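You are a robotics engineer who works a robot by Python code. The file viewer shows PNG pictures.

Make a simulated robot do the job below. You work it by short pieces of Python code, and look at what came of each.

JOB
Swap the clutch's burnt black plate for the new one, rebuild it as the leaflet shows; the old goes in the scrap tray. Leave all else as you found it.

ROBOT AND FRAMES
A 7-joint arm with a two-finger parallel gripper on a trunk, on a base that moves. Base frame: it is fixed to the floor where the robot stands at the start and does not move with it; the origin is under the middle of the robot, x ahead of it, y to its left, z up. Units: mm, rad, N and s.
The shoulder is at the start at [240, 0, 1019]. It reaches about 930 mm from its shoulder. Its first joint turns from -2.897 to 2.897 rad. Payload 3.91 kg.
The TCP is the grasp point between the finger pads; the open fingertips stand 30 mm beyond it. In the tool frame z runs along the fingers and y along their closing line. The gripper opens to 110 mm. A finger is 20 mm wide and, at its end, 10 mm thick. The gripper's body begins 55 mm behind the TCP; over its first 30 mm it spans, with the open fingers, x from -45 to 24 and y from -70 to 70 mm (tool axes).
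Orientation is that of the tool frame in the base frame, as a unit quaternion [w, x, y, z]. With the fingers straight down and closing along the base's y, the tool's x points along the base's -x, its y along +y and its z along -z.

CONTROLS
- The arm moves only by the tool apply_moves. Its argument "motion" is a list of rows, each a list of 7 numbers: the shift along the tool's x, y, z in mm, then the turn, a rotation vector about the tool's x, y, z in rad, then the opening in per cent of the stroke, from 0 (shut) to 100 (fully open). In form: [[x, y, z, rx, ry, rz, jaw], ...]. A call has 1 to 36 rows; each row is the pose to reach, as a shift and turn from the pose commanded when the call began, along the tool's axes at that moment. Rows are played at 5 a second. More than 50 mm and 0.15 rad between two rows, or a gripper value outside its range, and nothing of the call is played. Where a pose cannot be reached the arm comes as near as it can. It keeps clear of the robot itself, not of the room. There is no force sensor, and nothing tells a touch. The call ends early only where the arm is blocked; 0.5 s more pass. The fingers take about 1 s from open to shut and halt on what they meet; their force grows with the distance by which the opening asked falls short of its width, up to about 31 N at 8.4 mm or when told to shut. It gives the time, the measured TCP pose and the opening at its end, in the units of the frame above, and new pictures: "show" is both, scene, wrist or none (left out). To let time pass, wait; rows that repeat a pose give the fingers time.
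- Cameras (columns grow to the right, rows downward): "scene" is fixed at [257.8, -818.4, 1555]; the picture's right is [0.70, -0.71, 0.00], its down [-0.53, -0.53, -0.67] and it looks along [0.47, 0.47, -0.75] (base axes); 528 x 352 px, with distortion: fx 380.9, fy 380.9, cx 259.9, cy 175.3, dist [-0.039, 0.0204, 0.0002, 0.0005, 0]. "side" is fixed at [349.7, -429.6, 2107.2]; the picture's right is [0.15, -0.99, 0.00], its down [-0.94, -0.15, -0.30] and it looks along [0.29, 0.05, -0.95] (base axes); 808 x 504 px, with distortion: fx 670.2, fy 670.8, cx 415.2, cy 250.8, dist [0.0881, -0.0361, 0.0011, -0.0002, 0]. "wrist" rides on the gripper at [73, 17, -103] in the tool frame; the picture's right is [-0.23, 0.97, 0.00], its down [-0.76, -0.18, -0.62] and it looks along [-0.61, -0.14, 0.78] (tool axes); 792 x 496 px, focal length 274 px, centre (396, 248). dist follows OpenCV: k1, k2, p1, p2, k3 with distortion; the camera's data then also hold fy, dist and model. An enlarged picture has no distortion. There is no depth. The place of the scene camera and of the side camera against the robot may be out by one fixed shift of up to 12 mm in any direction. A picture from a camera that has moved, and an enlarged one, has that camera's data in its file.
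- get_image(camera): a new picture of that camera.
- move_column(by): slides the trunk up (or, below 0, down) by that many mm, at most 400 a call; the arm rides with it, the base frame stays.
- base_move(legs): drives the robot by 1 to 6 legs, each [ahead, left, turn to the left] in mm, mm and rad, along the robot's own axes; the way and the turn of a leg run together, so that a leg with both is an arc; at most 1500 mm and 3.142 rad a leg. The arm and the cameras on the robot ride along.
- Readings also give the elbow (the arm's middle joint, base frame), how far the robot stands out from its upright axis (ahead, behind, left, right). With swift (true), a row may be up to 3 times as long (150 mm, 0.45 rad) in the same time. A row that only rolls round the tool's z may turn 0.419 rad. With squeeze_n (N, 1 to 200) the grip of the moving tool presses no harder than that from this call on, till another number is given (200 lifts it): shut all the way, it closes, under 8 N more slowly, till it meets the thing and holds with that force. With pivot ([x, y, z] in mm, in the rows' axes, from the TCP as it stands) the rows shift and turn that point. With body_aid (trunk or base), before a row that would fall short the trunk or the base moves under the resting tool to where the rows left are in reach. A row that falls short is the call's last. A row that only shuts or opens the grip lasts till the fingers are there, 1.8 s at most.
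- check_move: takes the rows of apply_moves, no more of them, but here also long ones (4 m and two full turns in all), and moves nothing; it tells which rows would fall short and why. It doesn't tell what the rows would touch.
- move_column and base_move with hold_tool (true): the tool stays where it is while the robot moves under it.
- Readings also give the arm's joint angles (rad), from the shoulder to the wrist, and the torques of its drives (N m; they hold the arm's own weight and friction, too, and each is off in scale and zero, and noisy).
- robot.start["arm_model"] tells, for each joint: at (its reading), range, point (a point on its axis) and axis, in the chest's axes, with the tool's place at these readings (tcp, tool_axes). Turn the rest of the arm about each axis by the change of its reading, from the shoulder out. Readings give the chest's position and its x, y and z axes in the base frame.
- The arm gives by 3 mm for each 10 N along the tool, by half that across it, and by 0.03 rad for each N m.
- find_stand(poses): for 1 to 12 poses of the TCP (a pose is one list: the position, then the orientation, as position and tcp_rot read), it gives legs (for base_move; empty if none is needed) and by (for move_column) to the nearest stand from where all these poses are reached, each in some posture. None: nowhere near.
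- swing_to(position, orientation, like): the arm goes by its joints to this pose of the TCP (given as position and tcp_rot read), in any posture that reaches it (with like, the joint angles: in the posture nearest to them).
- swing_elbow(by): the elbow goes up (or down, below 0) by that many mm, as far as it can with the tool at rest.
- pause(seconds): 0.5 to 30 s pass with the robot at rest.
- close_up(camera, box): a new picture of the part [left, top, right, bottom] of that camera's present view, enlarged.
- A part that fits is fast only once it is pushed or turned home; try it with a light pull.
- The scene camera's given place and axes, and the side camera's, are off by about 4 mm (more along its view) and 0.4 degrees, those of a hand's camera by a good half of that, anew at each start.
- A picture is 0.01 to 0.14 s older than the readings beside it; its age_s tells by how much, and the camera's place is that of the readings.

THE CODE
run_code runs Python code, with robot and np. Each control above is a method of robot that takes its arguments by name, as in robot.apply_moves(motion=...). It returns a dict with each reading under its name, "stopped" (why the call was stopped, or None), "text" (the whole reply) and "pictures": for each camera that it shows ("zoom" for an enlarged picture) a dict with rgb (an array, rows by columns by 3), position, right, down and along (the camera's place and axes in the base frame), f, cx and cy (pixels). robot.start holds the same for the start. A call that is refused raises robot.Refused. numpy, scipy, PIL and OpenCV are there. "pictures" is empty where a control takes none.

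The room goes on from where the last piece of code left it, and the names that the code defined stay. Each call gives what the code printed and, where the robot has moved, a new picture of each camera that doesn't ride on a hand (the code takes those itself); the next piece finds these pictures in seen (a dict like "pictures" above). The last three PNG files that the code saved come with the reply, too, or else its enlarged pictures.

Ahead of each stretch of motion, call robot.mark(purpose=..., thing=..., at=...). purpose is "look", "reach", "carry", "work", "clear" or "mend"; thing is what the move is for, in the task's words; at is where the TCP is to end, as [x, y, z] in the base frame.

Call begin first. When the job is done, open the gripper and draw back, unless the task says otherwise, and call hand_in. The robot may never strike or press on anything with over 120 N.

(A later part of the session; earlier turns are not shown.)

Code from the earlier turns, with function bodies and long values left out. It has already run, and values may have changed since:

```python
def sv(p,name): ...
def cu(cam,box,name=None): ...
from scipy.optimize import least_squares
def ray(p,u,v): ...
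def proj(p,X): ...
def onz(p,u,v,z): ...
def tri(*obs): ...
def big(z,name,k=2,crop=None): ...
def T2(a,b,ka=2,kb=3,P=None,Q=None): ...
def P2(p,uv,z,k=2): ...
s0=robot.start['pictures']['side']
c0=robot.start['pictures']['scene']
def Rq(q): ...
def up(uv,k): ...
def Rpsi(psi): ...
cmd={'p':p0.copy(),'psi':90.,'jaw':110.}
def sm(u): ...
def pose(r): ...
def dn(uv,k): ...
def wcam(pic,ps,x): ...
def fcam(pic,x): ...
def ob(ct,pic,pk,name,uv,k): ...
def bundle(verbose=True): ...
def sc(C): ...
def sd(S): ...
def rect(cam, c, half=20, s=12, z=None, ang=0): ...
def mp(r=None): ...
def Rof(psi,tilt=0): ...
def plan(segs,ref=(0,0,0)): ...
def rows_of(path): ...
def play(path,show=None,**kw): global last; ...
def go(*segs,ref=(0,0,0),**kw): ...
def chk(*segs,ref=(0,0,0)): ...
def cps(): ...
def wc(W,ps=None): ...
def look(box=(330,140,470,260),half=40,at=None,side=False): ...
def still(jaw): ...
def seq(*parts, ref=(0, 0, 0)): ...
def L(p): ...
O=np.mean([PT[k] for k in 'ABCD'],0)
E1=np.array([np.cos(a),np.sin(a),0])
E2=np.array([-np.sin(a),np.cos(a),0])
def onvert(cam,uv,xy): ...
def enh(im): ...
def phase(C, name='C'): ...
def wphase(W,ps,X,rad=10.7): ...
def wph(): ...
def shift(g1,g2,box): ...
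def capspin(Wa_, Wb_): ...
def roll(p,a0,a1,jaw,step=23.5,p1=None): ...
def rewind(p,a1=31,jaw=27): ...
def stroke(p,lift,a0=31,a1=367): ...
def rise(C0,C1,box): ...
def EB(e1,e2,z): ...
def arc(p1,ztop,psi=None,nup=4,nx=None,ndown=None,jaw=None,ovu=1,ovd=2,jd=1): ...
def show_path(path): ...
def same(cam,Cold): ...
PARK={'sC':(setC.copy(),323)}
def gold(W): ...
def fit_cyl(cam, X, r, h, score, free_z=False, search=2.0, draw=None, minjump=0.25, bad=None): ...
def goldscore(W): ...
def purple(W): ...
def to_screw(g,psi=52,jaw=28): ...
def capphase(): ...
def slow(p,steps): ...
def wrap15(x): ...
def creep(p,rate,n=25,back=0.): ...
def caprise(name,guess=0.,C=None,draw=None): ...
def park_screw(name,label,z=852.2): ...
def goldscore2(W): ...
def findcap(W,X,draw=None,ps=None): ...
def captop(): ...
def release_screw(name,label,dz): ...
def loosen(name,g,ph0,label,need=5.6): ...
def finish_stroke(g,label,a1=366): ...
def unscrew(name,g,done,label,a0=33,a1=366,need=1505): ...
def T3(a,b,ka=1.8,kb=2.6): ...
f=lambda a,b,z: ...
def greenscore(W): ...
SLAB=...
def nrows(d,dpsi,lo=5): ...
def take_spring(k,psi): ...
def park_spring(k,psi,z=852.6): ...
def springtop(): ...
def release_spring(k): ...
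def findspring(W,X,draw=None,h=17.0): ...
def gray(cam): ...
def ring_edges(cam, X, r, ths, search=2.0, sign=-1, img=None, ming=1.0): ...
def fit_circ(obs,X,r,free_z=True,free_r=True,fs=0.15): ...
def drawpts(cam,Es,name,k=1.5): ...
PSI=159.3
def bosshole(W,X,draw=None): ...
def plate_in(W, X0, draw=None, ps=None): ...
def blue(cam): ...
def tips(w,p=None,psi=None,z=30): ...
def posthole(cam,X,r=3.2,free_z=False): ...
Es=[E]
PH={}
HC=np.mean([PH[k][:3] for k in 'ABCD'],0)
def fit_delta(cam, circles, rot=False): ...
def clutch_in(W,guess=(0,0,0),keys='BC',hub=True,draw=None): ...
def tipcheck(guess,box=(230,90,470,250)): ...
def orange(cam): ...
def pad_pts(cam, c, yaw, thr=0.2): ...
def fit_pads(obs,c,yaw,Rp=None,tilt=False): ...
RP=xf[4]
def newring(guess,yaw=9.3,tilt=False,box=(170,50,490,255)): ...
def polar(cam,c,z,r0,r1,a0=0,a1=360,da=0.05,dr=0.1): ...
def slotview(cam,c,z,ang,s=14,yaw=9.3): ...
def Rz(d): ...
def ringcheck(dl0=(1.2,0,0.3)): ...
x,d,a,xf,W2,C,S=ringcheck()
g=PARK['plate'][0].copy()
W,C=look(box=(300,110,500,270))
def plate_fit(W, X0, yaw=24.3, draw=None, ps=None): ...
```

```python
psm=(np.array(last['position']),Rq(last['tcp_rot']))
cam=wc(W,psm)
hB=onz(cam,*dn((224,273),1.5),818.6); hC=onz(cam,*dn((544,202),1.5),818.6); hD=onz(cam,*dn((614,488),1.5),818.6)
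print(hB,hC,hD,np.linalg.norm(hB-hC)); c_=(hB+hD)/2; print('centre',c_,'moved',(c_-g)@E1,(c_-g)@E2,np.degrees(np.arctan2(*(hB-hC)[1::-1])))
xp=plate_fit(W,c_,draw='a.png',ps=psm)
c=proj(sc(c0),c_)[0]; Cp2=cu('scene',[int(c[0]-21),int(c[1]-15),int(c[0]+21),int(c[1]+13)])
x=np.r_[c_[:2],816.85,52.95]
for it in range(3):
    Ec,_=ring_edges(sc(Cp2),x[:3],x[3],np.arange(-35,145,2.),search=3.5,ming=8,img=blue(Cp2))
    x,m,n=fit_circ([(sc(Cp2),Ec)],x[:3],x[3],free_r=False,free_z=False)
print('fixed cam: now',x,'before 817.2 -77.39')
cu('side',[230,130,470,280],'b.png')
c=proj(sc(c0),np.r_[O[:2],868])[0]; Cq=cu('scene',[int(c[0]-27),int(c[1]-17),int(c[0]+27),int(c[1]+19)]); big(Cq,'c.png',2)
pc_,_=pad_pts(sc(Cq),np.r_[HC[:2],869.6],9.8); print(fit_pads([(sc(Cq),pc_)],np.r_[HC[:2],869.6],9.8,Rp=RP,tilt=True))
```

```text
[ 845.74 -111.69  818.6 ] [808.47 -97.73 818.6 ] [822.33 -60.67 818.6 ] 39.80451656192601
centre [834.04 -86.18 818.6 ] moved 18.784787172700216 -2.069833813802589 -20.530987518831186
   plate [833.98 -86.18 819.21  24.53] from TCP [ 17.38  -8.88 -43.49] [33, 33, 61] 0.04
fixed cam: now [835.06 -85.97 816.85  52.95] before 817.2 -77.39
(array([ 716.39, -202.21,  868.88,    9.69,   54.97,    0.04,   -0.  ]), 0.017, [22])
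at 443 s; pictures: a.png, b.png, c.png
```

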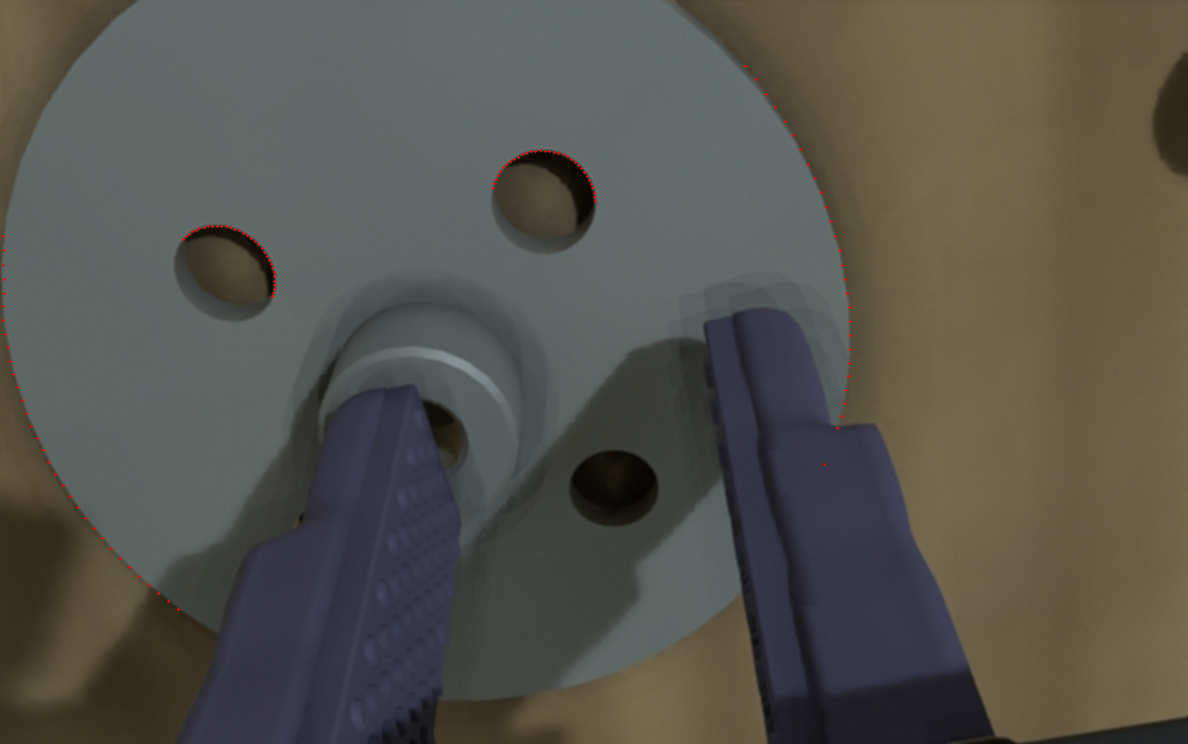

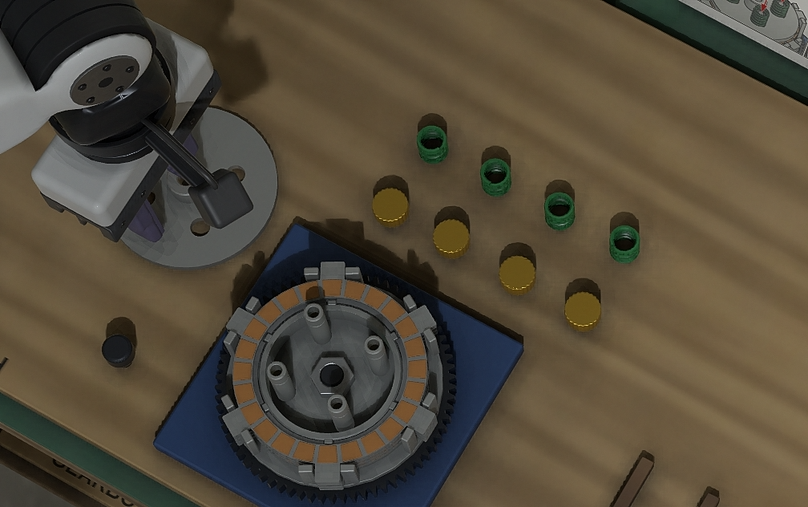

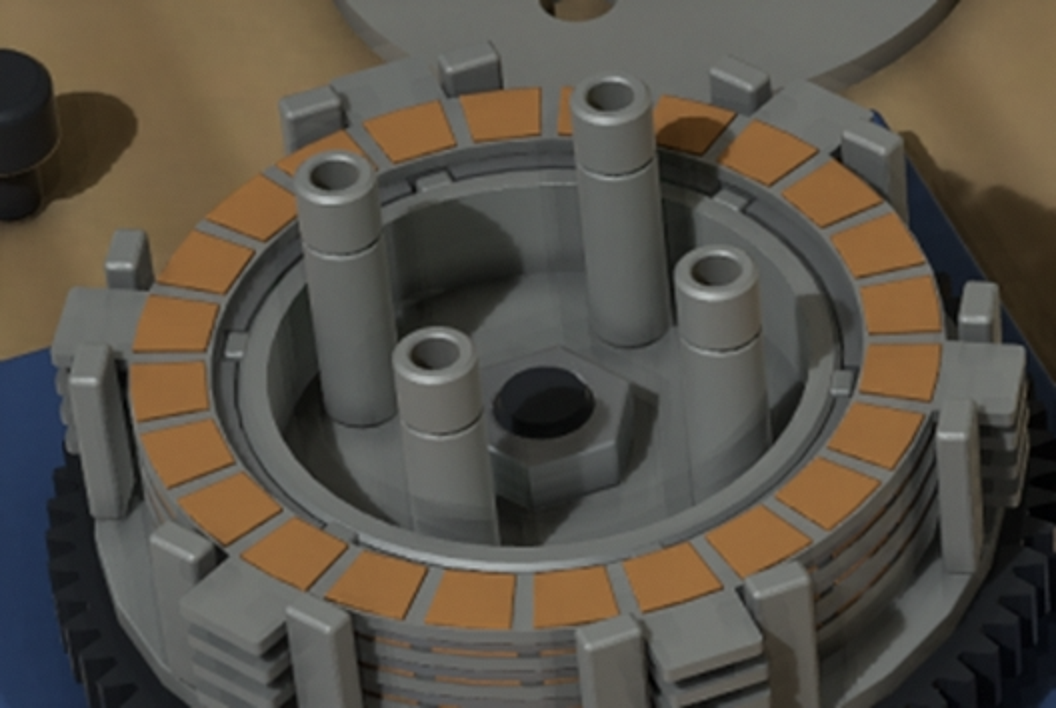

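```python
g=np.array([834.8,-86.2,851.8])
robot.mark(purpose='mend',thing='pressure plate',at=L(g))
go(dict(p=np.r_[cmd['p'][:2],871],n=3),dict(p=np.r_[g[:2],871],n=3,ov=0),dict(p=g,n=4,ov=1))
W,C=look(box=(300,110,500,270))
xp=plate_fit(W,np.r_[g[:2],818.6],draw='a.png')
```

```text
t 444.7 n 9 cmd [834.8 -86.2 851.8] 159.3 0.0 meas-cmd [-1.6  0.2  0.3] rot mrad [ 2.78 -0.51  3.09] w 32.4 tq [-1.29, 24.6, -10.03, -0.09, -0.05, 0.07, -0.03] 
   plate [834.82 -86.52 818.9   24.24] from TCP [  0.02  -0.32 -32.9 ] [33, 33, 56] 0.041
at 445 s; pictures: scene, side, b.png, a.png
```

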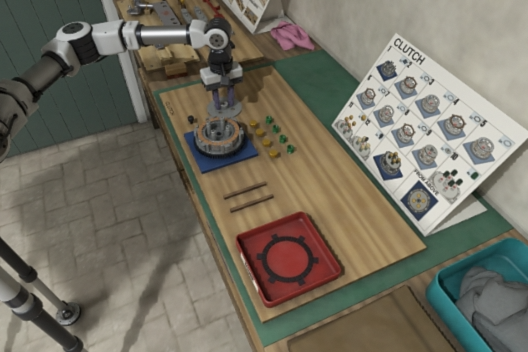

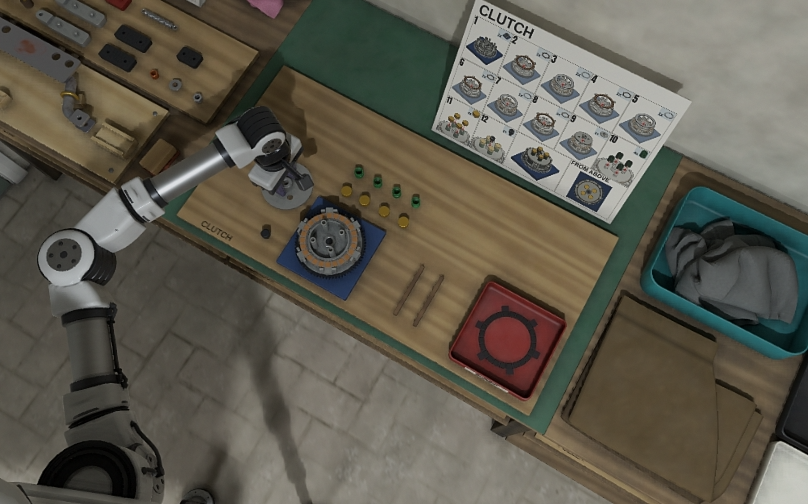

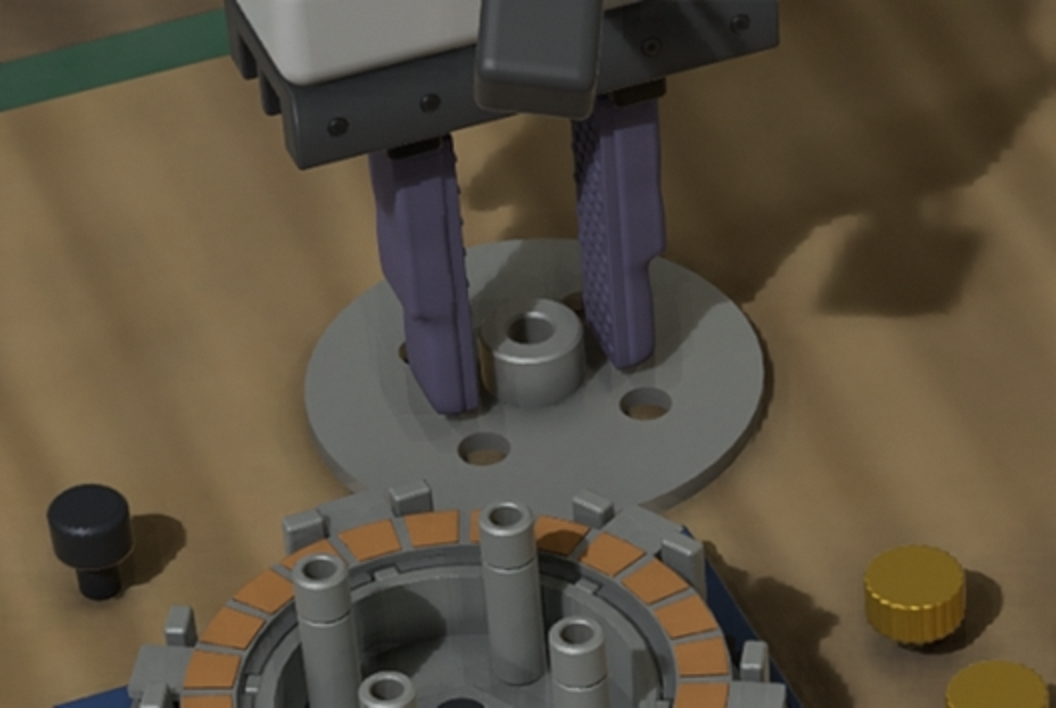

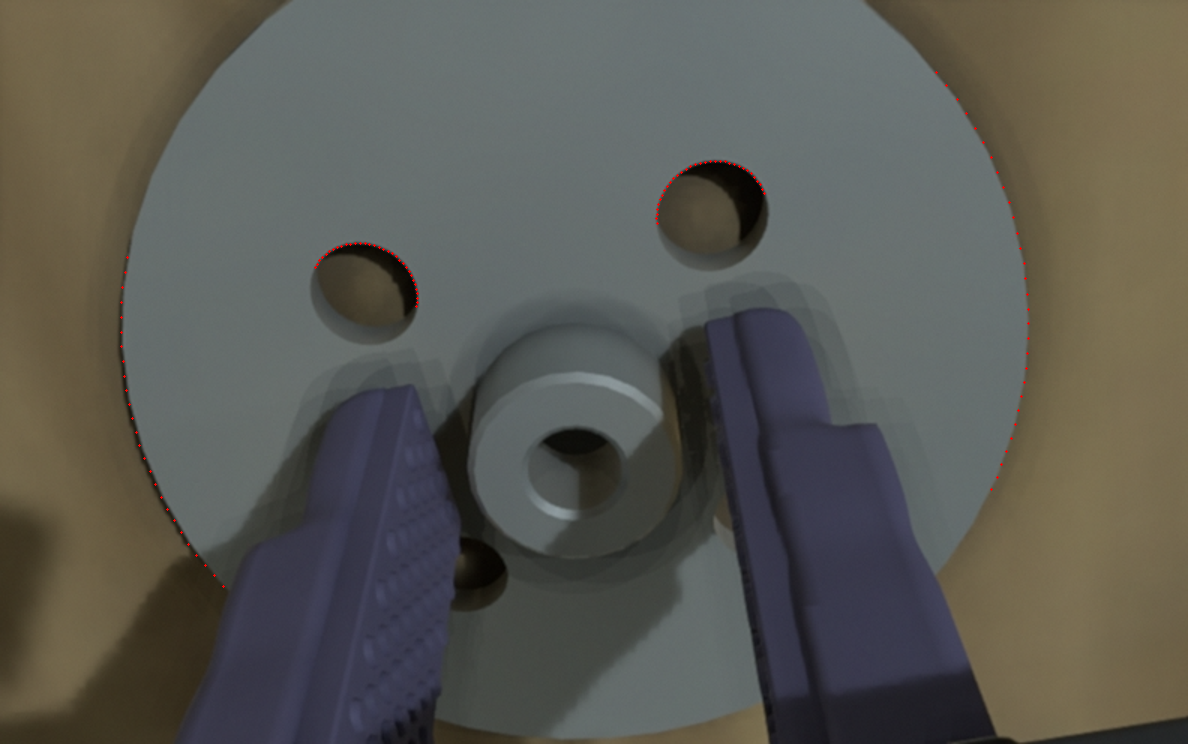

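```python
robot.mark(purpose='reach',thing='pressure plate',at=L(cmd['p']))
play(seq(0))
W=cu('wrist',[300,110,500,270]); xp=plate_fit(W,xp[:3],yaw=xp[3])
assert 22<last['gripper_width']<24.5
offP=cmd['p']-xp[:3]; dpsi=24.9-xp[3]; yawP=xp[3]
tgt=np.r_[HC[:2],874.7]+np.array([1.0,0,0.8])+Rz(dpsi)@offP; print(tgt,dpsi)
robot.mark(purpose='carry',thing='pressure plate',at=L(tgt))
hov=tgt+[0,0,25.5]
segs=[dict(p=np.r_[cmd['p'][:2],946],n=7),dict(p=np.r_[tgt[:2],946],psi=PSI+dpsi,n=8,ov=3),dict(p=hov,n=3,ov=1)]
pp=plan(segs)
for e in pp: print(np.round(e[0],0),round(np.linalg.norm((e[0]-tgt)[:2])),end='; ')
```

```text
t 445.5 n 1 cmd [834.8 -86.2 851.8] 159.3 0.0 meas-cmd [-1.5  0.3  0.4] rot mrad [1.64 1.14 0.31] w 23.5 tq [-1.02, 24.69, -10.04, -0.01, -0.11, 0.08, -0.01] 
   plate [834.73 -86.61 818.84  24.66] from TCP [ -0.07  -0.41 -32.96] [33, 33, 60] 0.041
[ 717.08 -202.3   908.46] 0.243239089852608
[835. -86. 857.] 165; [835. -86. 870.] 165; [835. -86. 889.] 165; [835. -86. 909.] 165; [830. -91. 927.] 158; [ 816. -104.  941.] 140; [ 798. -123.  946.] 113; [ 776. -144.  946.] 83; [ 754. -166.  946.] 52; [ 735. -184.  946.] 26; [ 722. -197.  946.] 7; [ 717. -202.  943.] 0; [ 717. -202.  937.] 0; [ 717. -202.  934.] 0;
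at 446 s; pictures: scene, side, 508_zoom.png
```

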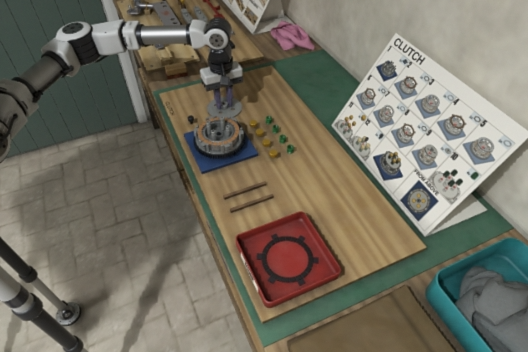

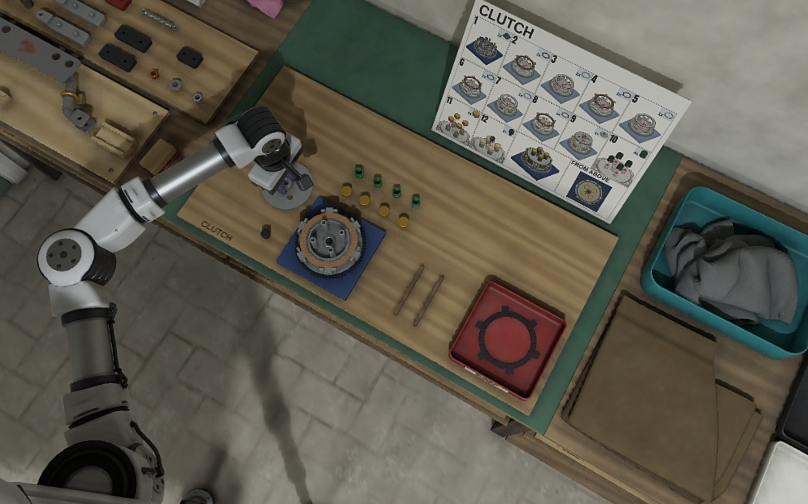

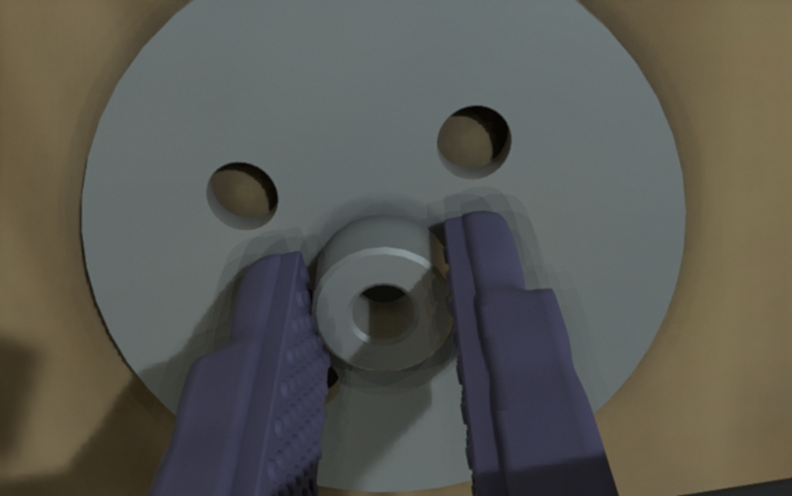

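```python
play(pp)
W=cu('wrist',[300,110,500,270])
xp=plate_fit(W,cmd['p']-Rz(dpsi)@offP,yaw=24.9,draw='a.png')
Wh=cu('wrist',[335,135,440,200]); big(Wh,'c.png',1.5)
c=proj(sc(c0),np.r_[O[:2],890])[0]; C=cu('scene',[int(c[0]-27),int(c[1]-17),int(c[0]+27),int(c[1]+19)]); big(C,'b.png',2.2)
```

```text
t 448.8 n 14 cmd [ 717.08 -202.3   933.96] 159.5 0.0 meas-cmd [-1.58 -0.1   0.64] rot mrad [ 1.64  1.14 -3.93] w 23.4 tq [-0.94, 21.46, -10.75, -2.05, -0.14, 0.22, 0.06] 
   plate [ 716.96 -202.75  901.14   24.88] from TCP [ -0.12  -0.45 -32.82] [33, 33, 34] 0.051
at 449 s; pictures: scene, side, a.png, c.png, b.png
```

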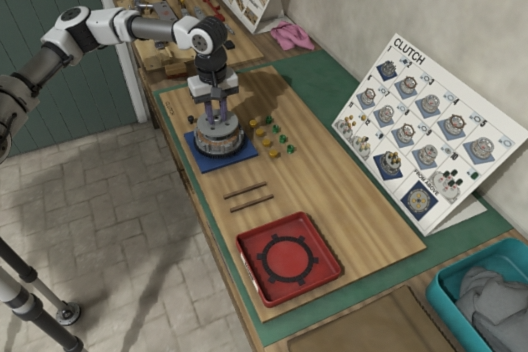

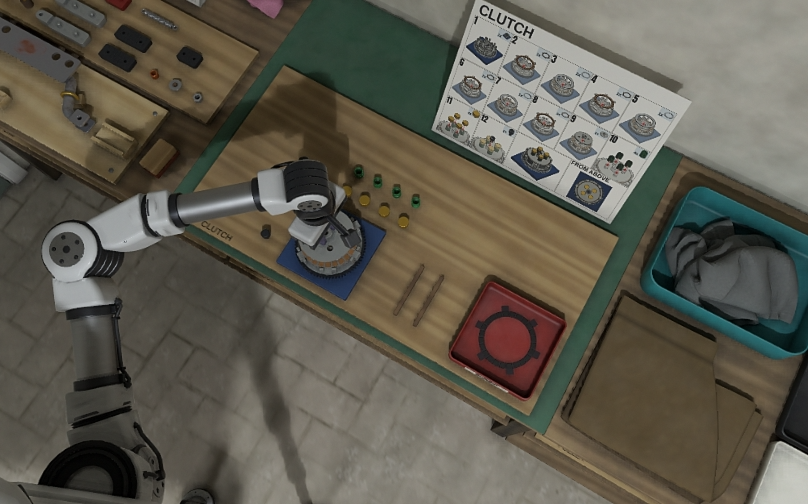

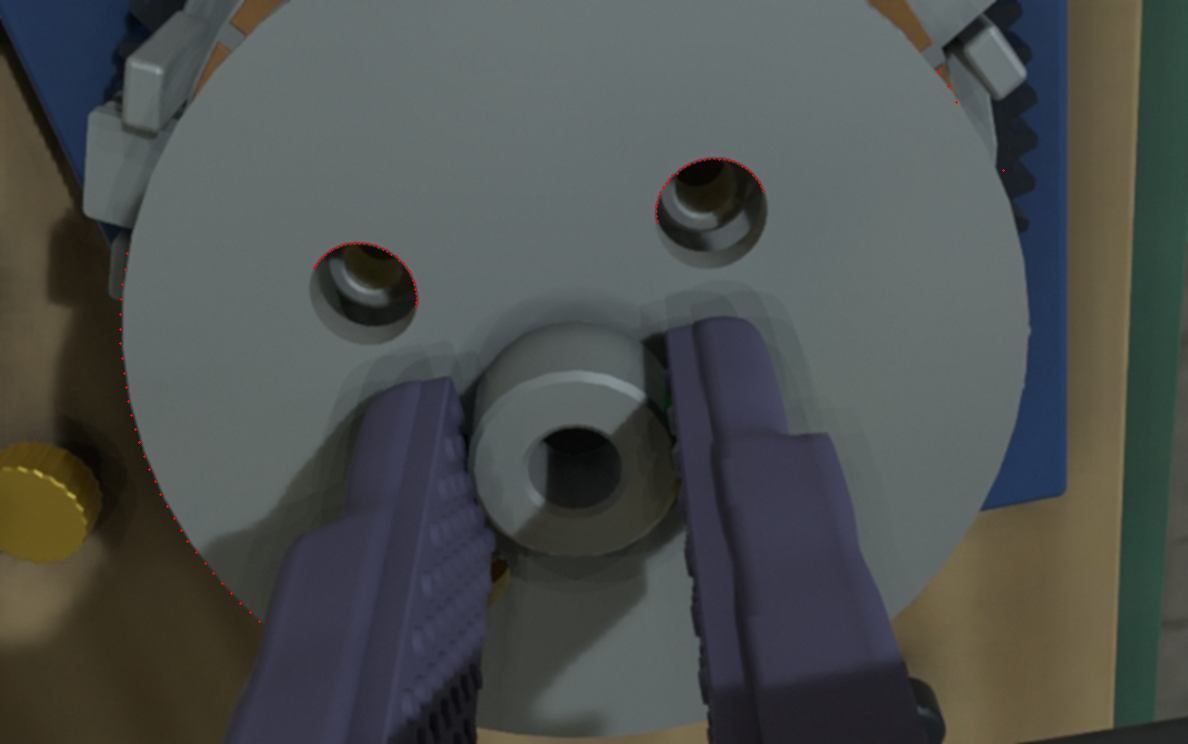

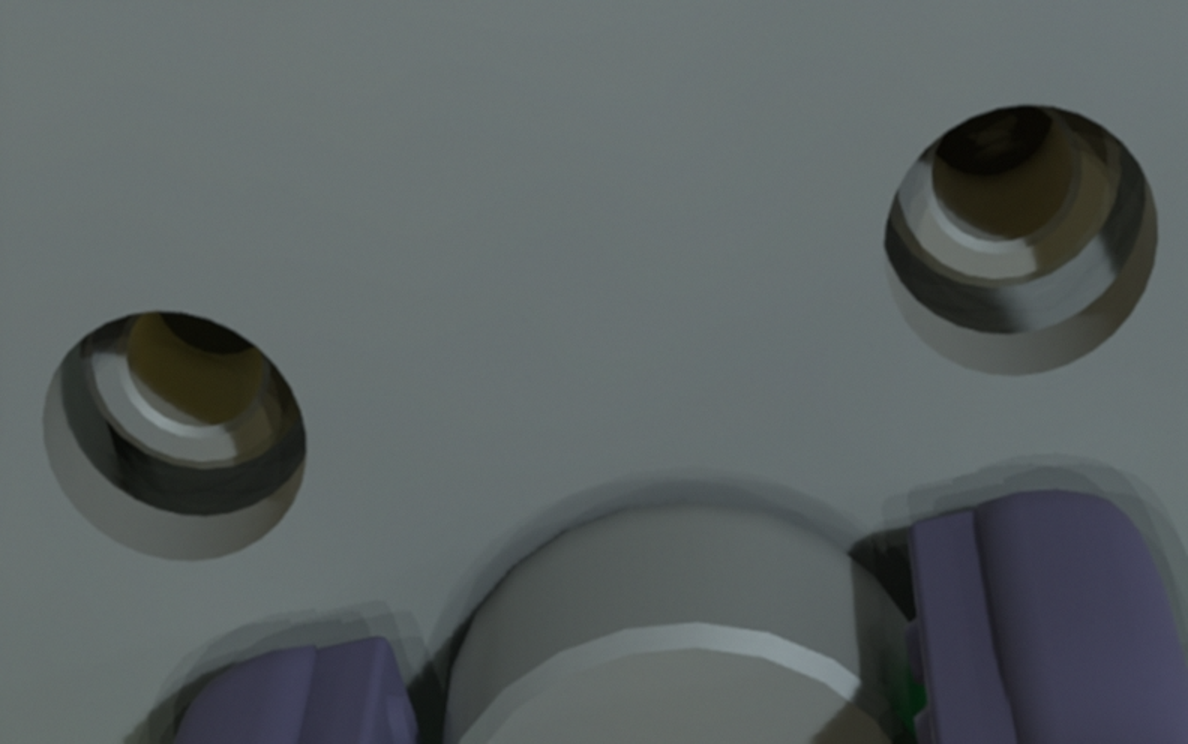

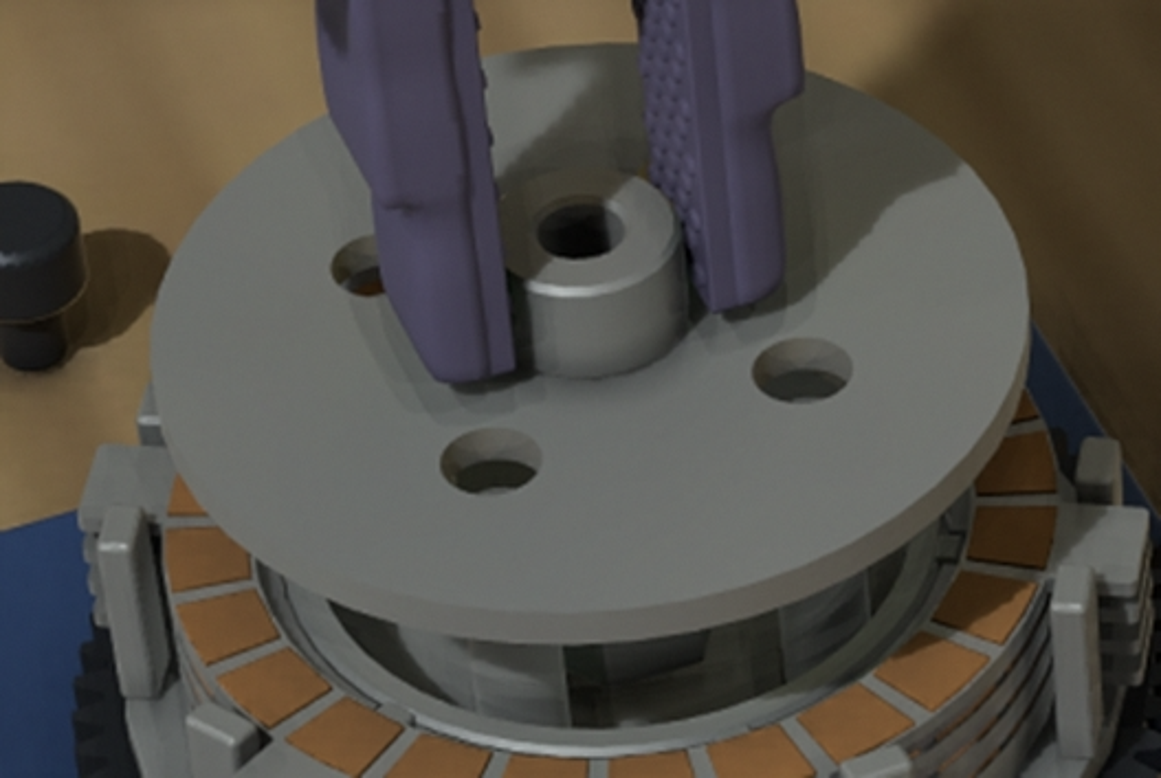

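```python
cam=wc(Wh); cir=[]; d=np.array([1.0,0,0.8])
for it in range(3):
    cir=[]
    for k in 'BC':
        X=PH[k][:3]+d; v=cam['position']-X; az=np.degrees(np.arctan2(v[1],v[0]))+180
        E,_=ring_edges(cam,X,3.29,np.arange(az-95,az+96,5.),search=1.0 if it==0 else 0.35,sign=1,ming=6); cir.append((E,PH[k][:3],3.29))
    d,a,m=fit_delta(cam,cir,rot=True); print(d,a,m,[len(c[0]) for c in cir])
drawpts(cam,[c[0] for c in cir],'a.png')
Ww=cu('wrist',[260,50,540,225]); pw,m=pad_pts(wc(Ww),np.r_[HC[:2],869.56]+d,9.8); print(len(pw))
xr,e,n=fit_pads([(wc(Ww),pw)],np.r_[HC[:2],869.56]+d,9.8,Rp=RP); print('ring',xr,e,n,'delta',xr[:3]-[715.9,-202.83,869.55]); drawpts(wc(Ww),[np.array([u for _,u in pw])],'b.png')
c=proj(sd(s0),np.r_[O[:2],890])[0]; S=cu('side',[int(c[0]-56),int(c[1]-35),int(c[0]+56),int(c[1]+35)])
x=np.r_[HC[:2],900.5,52.95]
for it in range(3):
    Es,_=ring_edges(sd(S),x[:3],x[3],np.arange(-75,20,2.),search=1.5,ming=8,img=blue(S))
    Ec,_=ring_edges(sc(C),x[:3],x[3],np.arange(-35,145,2.),search=2.0,ming=8,img=blue(C))
    x,m,n=fit_circ([(sd(S),Es),(sc(C),Ec)],x[:3],x[3],free_r=False)
print('fixed',x,m,n); drawpts(sd(S),[Es],'c.png')
print('plate minus hub (hand camera)',xp[:3]-HC-d,'yaw',xp[3]-24.72-a)
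```

```text
[ 0.95 -0.22  0.51] 0.2559628055043176 0.01383721229737822 [39, 39]
[ 0.96 -0.2   0.46] 0.26650560030709497 0.017120995164393582 [33, 33]
[ 0.96 -0.2   0.47] 0.26299183333595505 0.016320096624867553 [33, 33]
0
Traceback (most recent call last):
  File "code124", line 10, in <module>
    xr,e,n=fit_pads([(wc(Ww),pw)],np.r_[HC[:2],869.56]+d,9.8,Rp=RP); print('ring',xr,e,n,'delta',xr[:3]-[715.9,-202.83,869.55]); drawpts(wc(Ww),[np.array([u for _,u in pw])],'b.png')
           ~~~~~~~~^^^^^^^^^^^^^^^^^^^^^^^^^^^^^^^^^^^^^^^^^^^^^^^^
  File "code112", line 26, in fit_pads
    s=least_squares(res,np.r_[c,yaw,49.7,0,0],loss='cauchy',f_scale=0.1); return s.x,round(float(np.median(np.abs(res(s.x)))),3),[len(p) for _,p in obs]
  File "code112", line 24, in res
    out.append(((proj(cam,X)-np.array([u for _,u in pts]))*d/cam['f']).ravel())
                 ~~~~~~~~~~~^~~~~~~~~~~~~~~~~~~~~~~~~~~~~
ValueError: operands could not be broadcast together with shapes (0,2) (0,)
at 449 s; pictures: a.png
```

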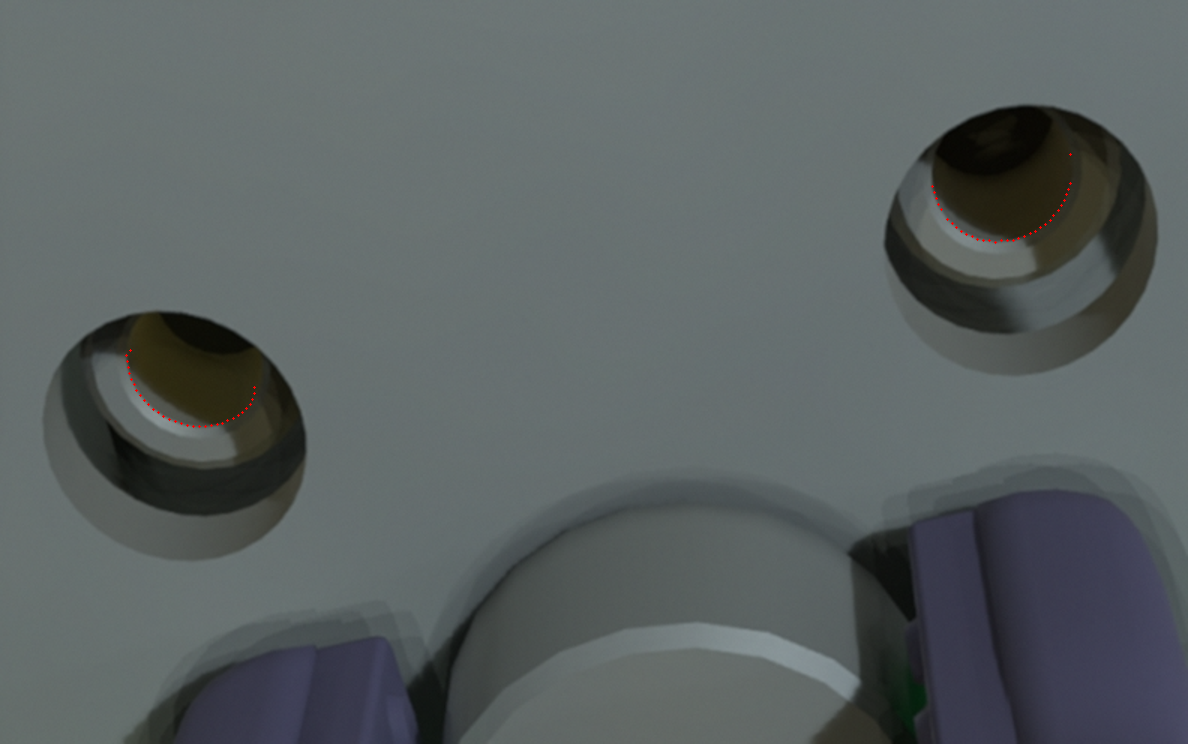

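```python
go(dict(p=cmd['p']+[0,-0.1,-8.5],n=5))
W=cu('wrist',[300,110,500,270])
xp=plate_fit(W,cmd['p']-Rz(dpsi)@offP,yaw=24.9,draw='a.png')
d,a=clutch_in(W,d,hub=False); print('plate minus hub',xp[:3]-HC-d)
c=proj(sc(c0),np.r_[O[:2],885])[0]; C=cu('scene',[int(c[0]-27),int(c[1]-17),int(c[0]+27),int(c[1]+19)]); big(C,'b.png',2.2)
```

```text
t 450.1 n 5 cmd [ 717.08 -202.4   925.46] 159.5 0.0 meas-cmd [-1.38  0.4   0.74] rot mrad [ 1.64  1.14 -3.93] w 23.4 tq [-0.95, 21.35, -10.64, -1.43, -0.02, 0.04, -0.02] 
   plate [ 716.89 -202.99  892.58   24.78] from TCP [ -0.19  -0.58 -32.88] [33, 33, 35] 0.057
   posts [ 0.78 -0.15  0.58] 0.27 0.025
plate minus hub [ 0.11 -0.12  0.47]
at 450 s; pictures: scene, side, a.png, b.png
```

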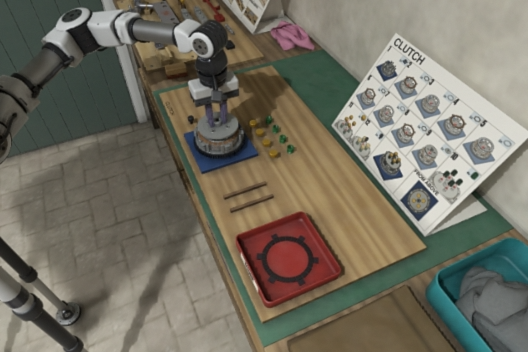

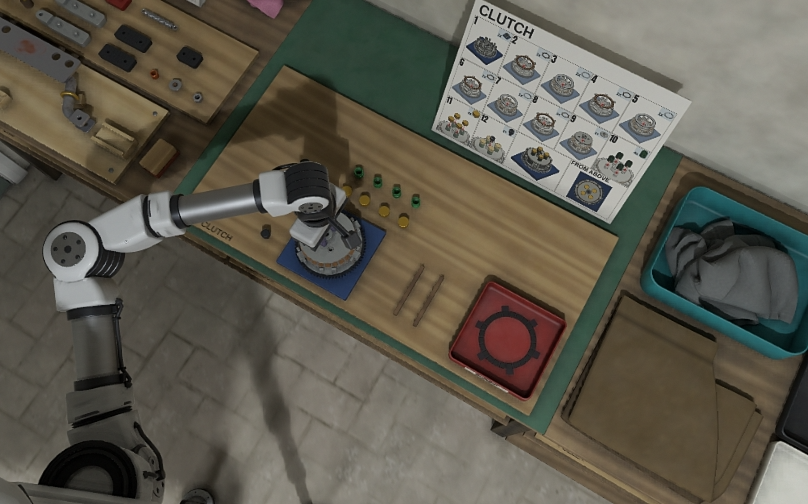

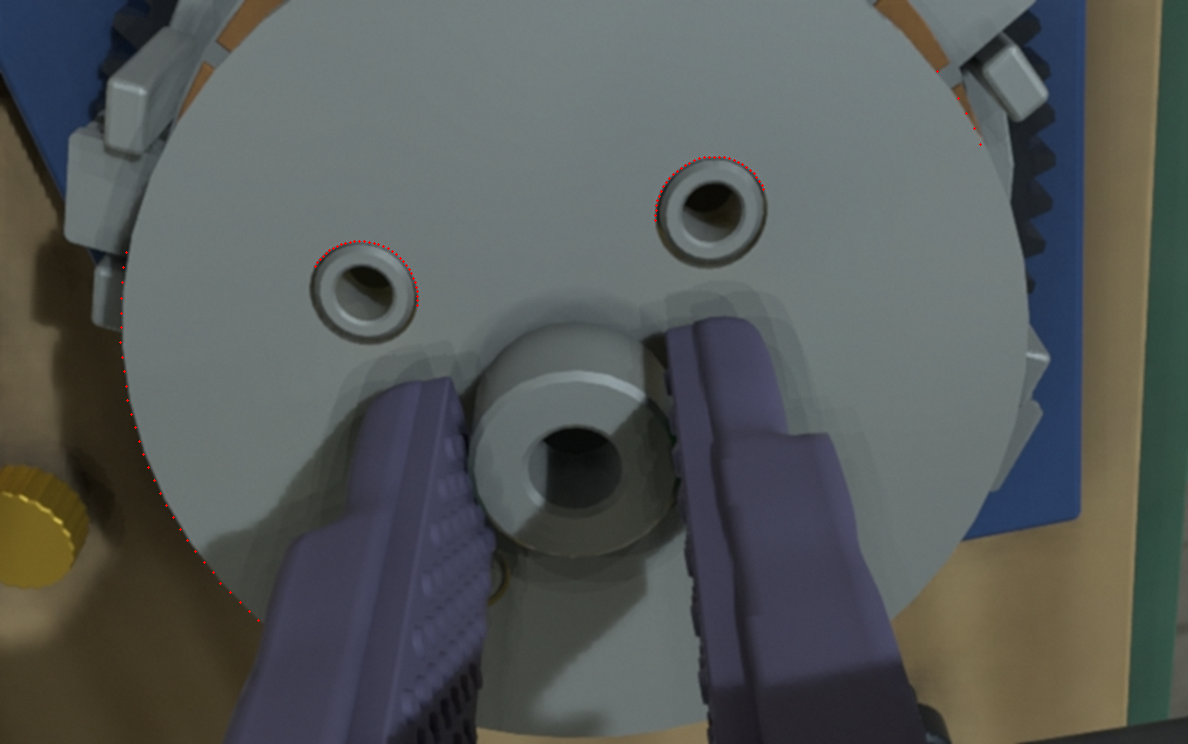

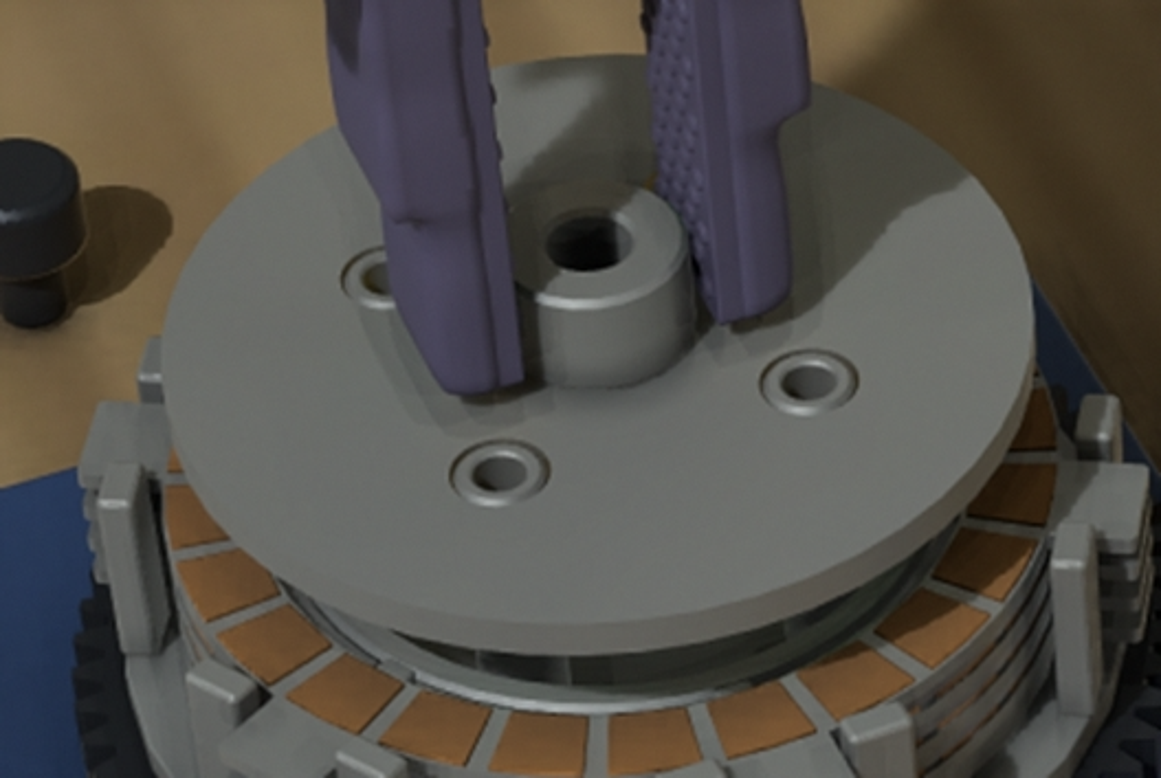

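```python
go(dict(p=cmd['p']+[0,0,-19.2],n=7))
W=cu('wrist',[300,110,500,270])
d,a=clutch_in(W,d+[0,0,-1.5],hub=False)
c=proj(sc(c0),np.r_[O[:2],872])[0]; C=cu('scene',[int(c[0]-27),int(c[1]-17),int(c[0]+27),int(c[1]+19)]); big(C,'b.png',2.2); big(W,'a.png',1.5)
def plate_top(C):
    x=np.r_[HC[:2],874.9,52.95]
    for it in range(3):
        Ec,_=ring_edges(sc(C),x[:3],x[3],np.arange(-35,145,2.),search=1.2,ming=8,img=blue(C))
        x,m,n=fit_circ([(sc(C),Ec)],x[:3],x[3],free_r=False,free_z=False)
    X=onvert(sc(C),proj(sc(C),x[:3])[0],HC); print('   plate by scene camera',x[:2],'z if centred',round(X[2],2),m,n); return x
plate_top(C);
```

```text
t 451.6 n 7 cmd [ 717.08 -202.4   906.26] 159.5 0.0 meas-cmd [ 0.02 -1.1   0.54] rot mrad [ 3.28  2.28 -3.93] w 23.4 tq [-1.39, 20.98, -10.16, -1.19, -0.07, 0.13, 0.09] 
   posts [0.53 0.46 0.54] 0.31 0.027
   plate by scene camera [ 716.31 -203.43] z if centred 874.52 0.11 48
at 452 s; pictures: scene, side, b.png, a.png
```

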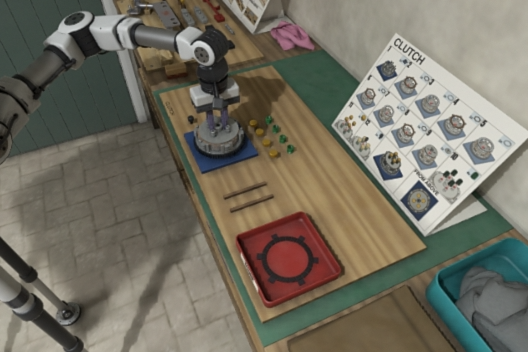

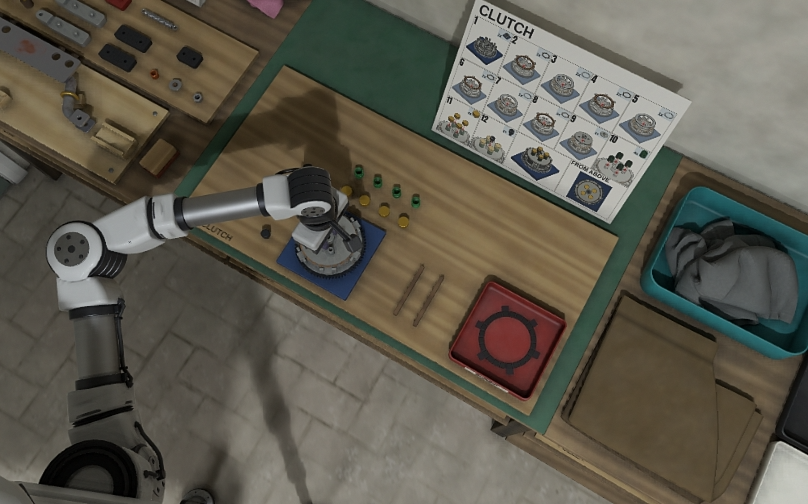

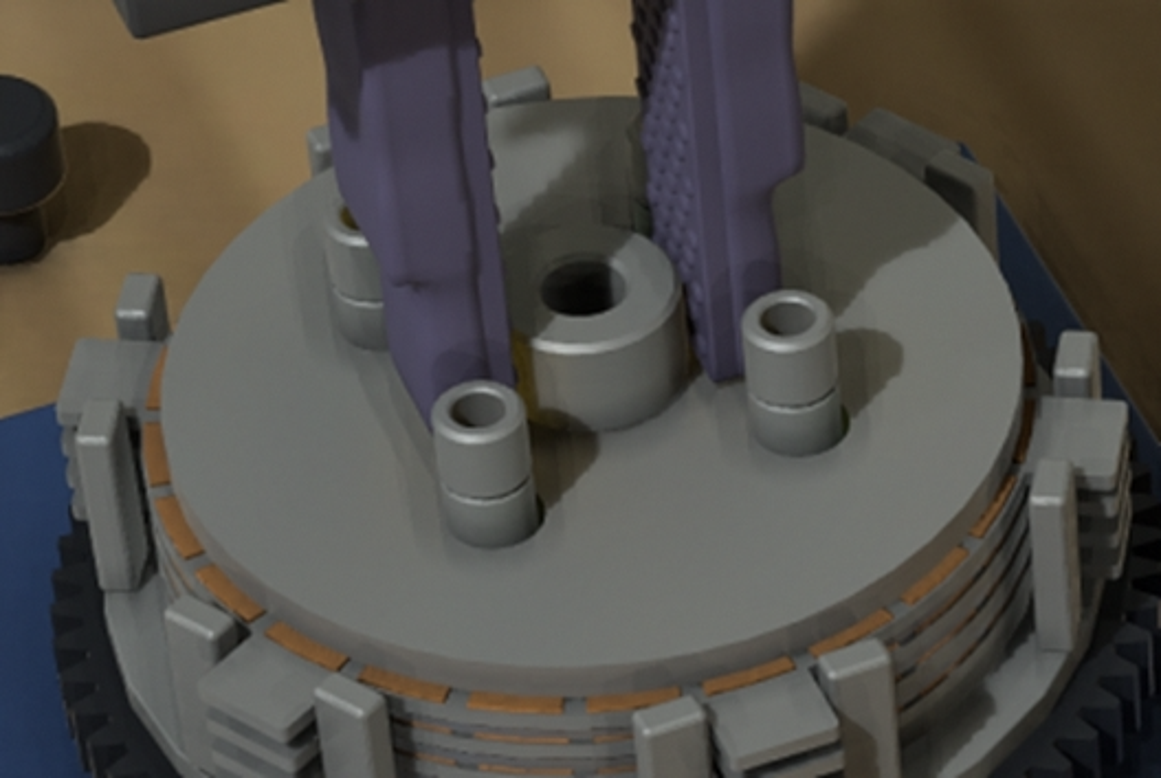

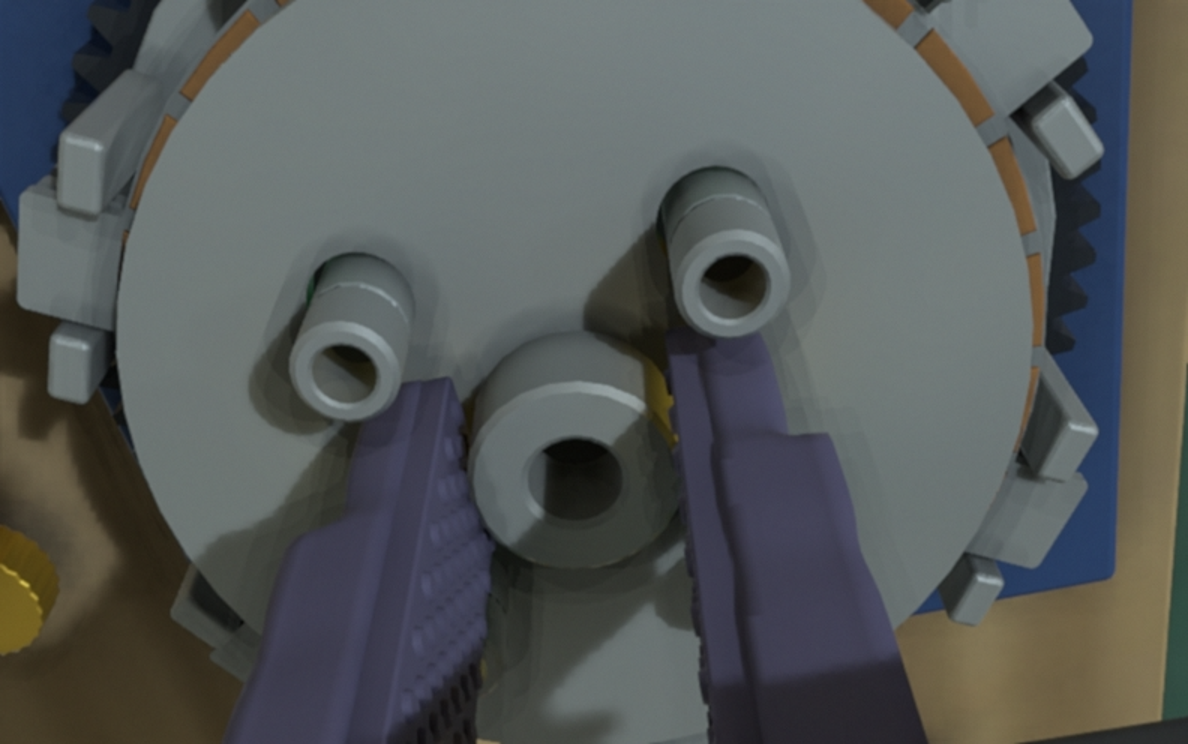

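```python
robot.mark(purpose='clear',thing='pressure plate',at=L(cmd['p']))
play(seq(30))
c=proj(sc(c0),np.r_[O[:2],872])[0]; C=cu('scene',[int(c[0]-27),int(c[1]-17),int(c[0]+27),int(c[1]+19)]); plate_top(C); big(C,'c.png',2)
def reach_spring(k,psi,ztop=942):
    g=PARK['g'+k][0].copy(); g[2]=850.0
    robot.mark(purpose='reach',thing=SLAB[k],at=L(g))
    nx=nrows(np.linalg.norm((g-cmd['p'])[:2]),psi-cmd['psi'])
    play(plan(arc(g+[0,0,18],ztop,psi=psi,nx=nx,ndown=5,ovd=3,jaw=26,jd=1)))
    W=cu('wrist',[330,110,470,230]); X,info=findspring(W,np.r_[g[:2],831.8],draw='a.png'); print('   spring',X,X[:2]-g[:2],info)
    assert info['n']>70 and info['rms']<0.35 and np.linalg.norm(X[:2]-g[:2])<3
    g[:2]=X[:2]
    play(seq([dict(p=g,n=3)],0))
    assert 15.5<last['gripper_width']<18.5
    return springtop()
X,W,C=reach_spring('D',182)
```

```text
t 452.4 n 1 cmd [ 717.08 -202.4   906.26] 159.5 0.0 meas-cmd [-0.18 -0.9   0.54] rot mrad [ 1.64  1.14 -5.58] w 30.2 tq [-0.94, 21.22, -10.53, -1.05, -0.09, 0.11, 0.02] 
   plate by scene camera [ 716.18 -203.  ] z if centred 874.74 0.111 50
t 455.2 n 12 cmd [ 883.13 -228.71  868.  ] 182.0 0.0 meas-cmd [-1.03  0.01 -1.2 ] rot mrad [ 0.05 -2.83 -0.96] w 26.2 tq [-1.32, 28.32, -7.59, -0.46, -0.1, 0.07, -0.02] 
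   spring [ 883.21 -227.    831.8 ] [0.09 1.71] {'n': 104, 'near': 0.2, 'far': 0.15, 'rms': 0.15, 'phase': -1.3}
t 456.8 n 4 cmd [ 883.21 -227.    850.  ] 182.0 0.0 meas-cmd [-0.91  0.5  -2.3 ] rot mrad [ 0.05 -2.83 -0.96] w 17.6 tq [-0.63, 28.73, -7.84, -0.7, -0.11, 0.18, 0.01] 
   spring [ 883.51 -226.84  831.8 ] in hand [  0.29   0.16 -18.2 ] {'n': 99, 'near': 0.2, 'far': 0.2, 'rms': 0.2, 'phase': -4.2}
at 457 s; pictures: scene, side, c.png, a.png, b.png
```

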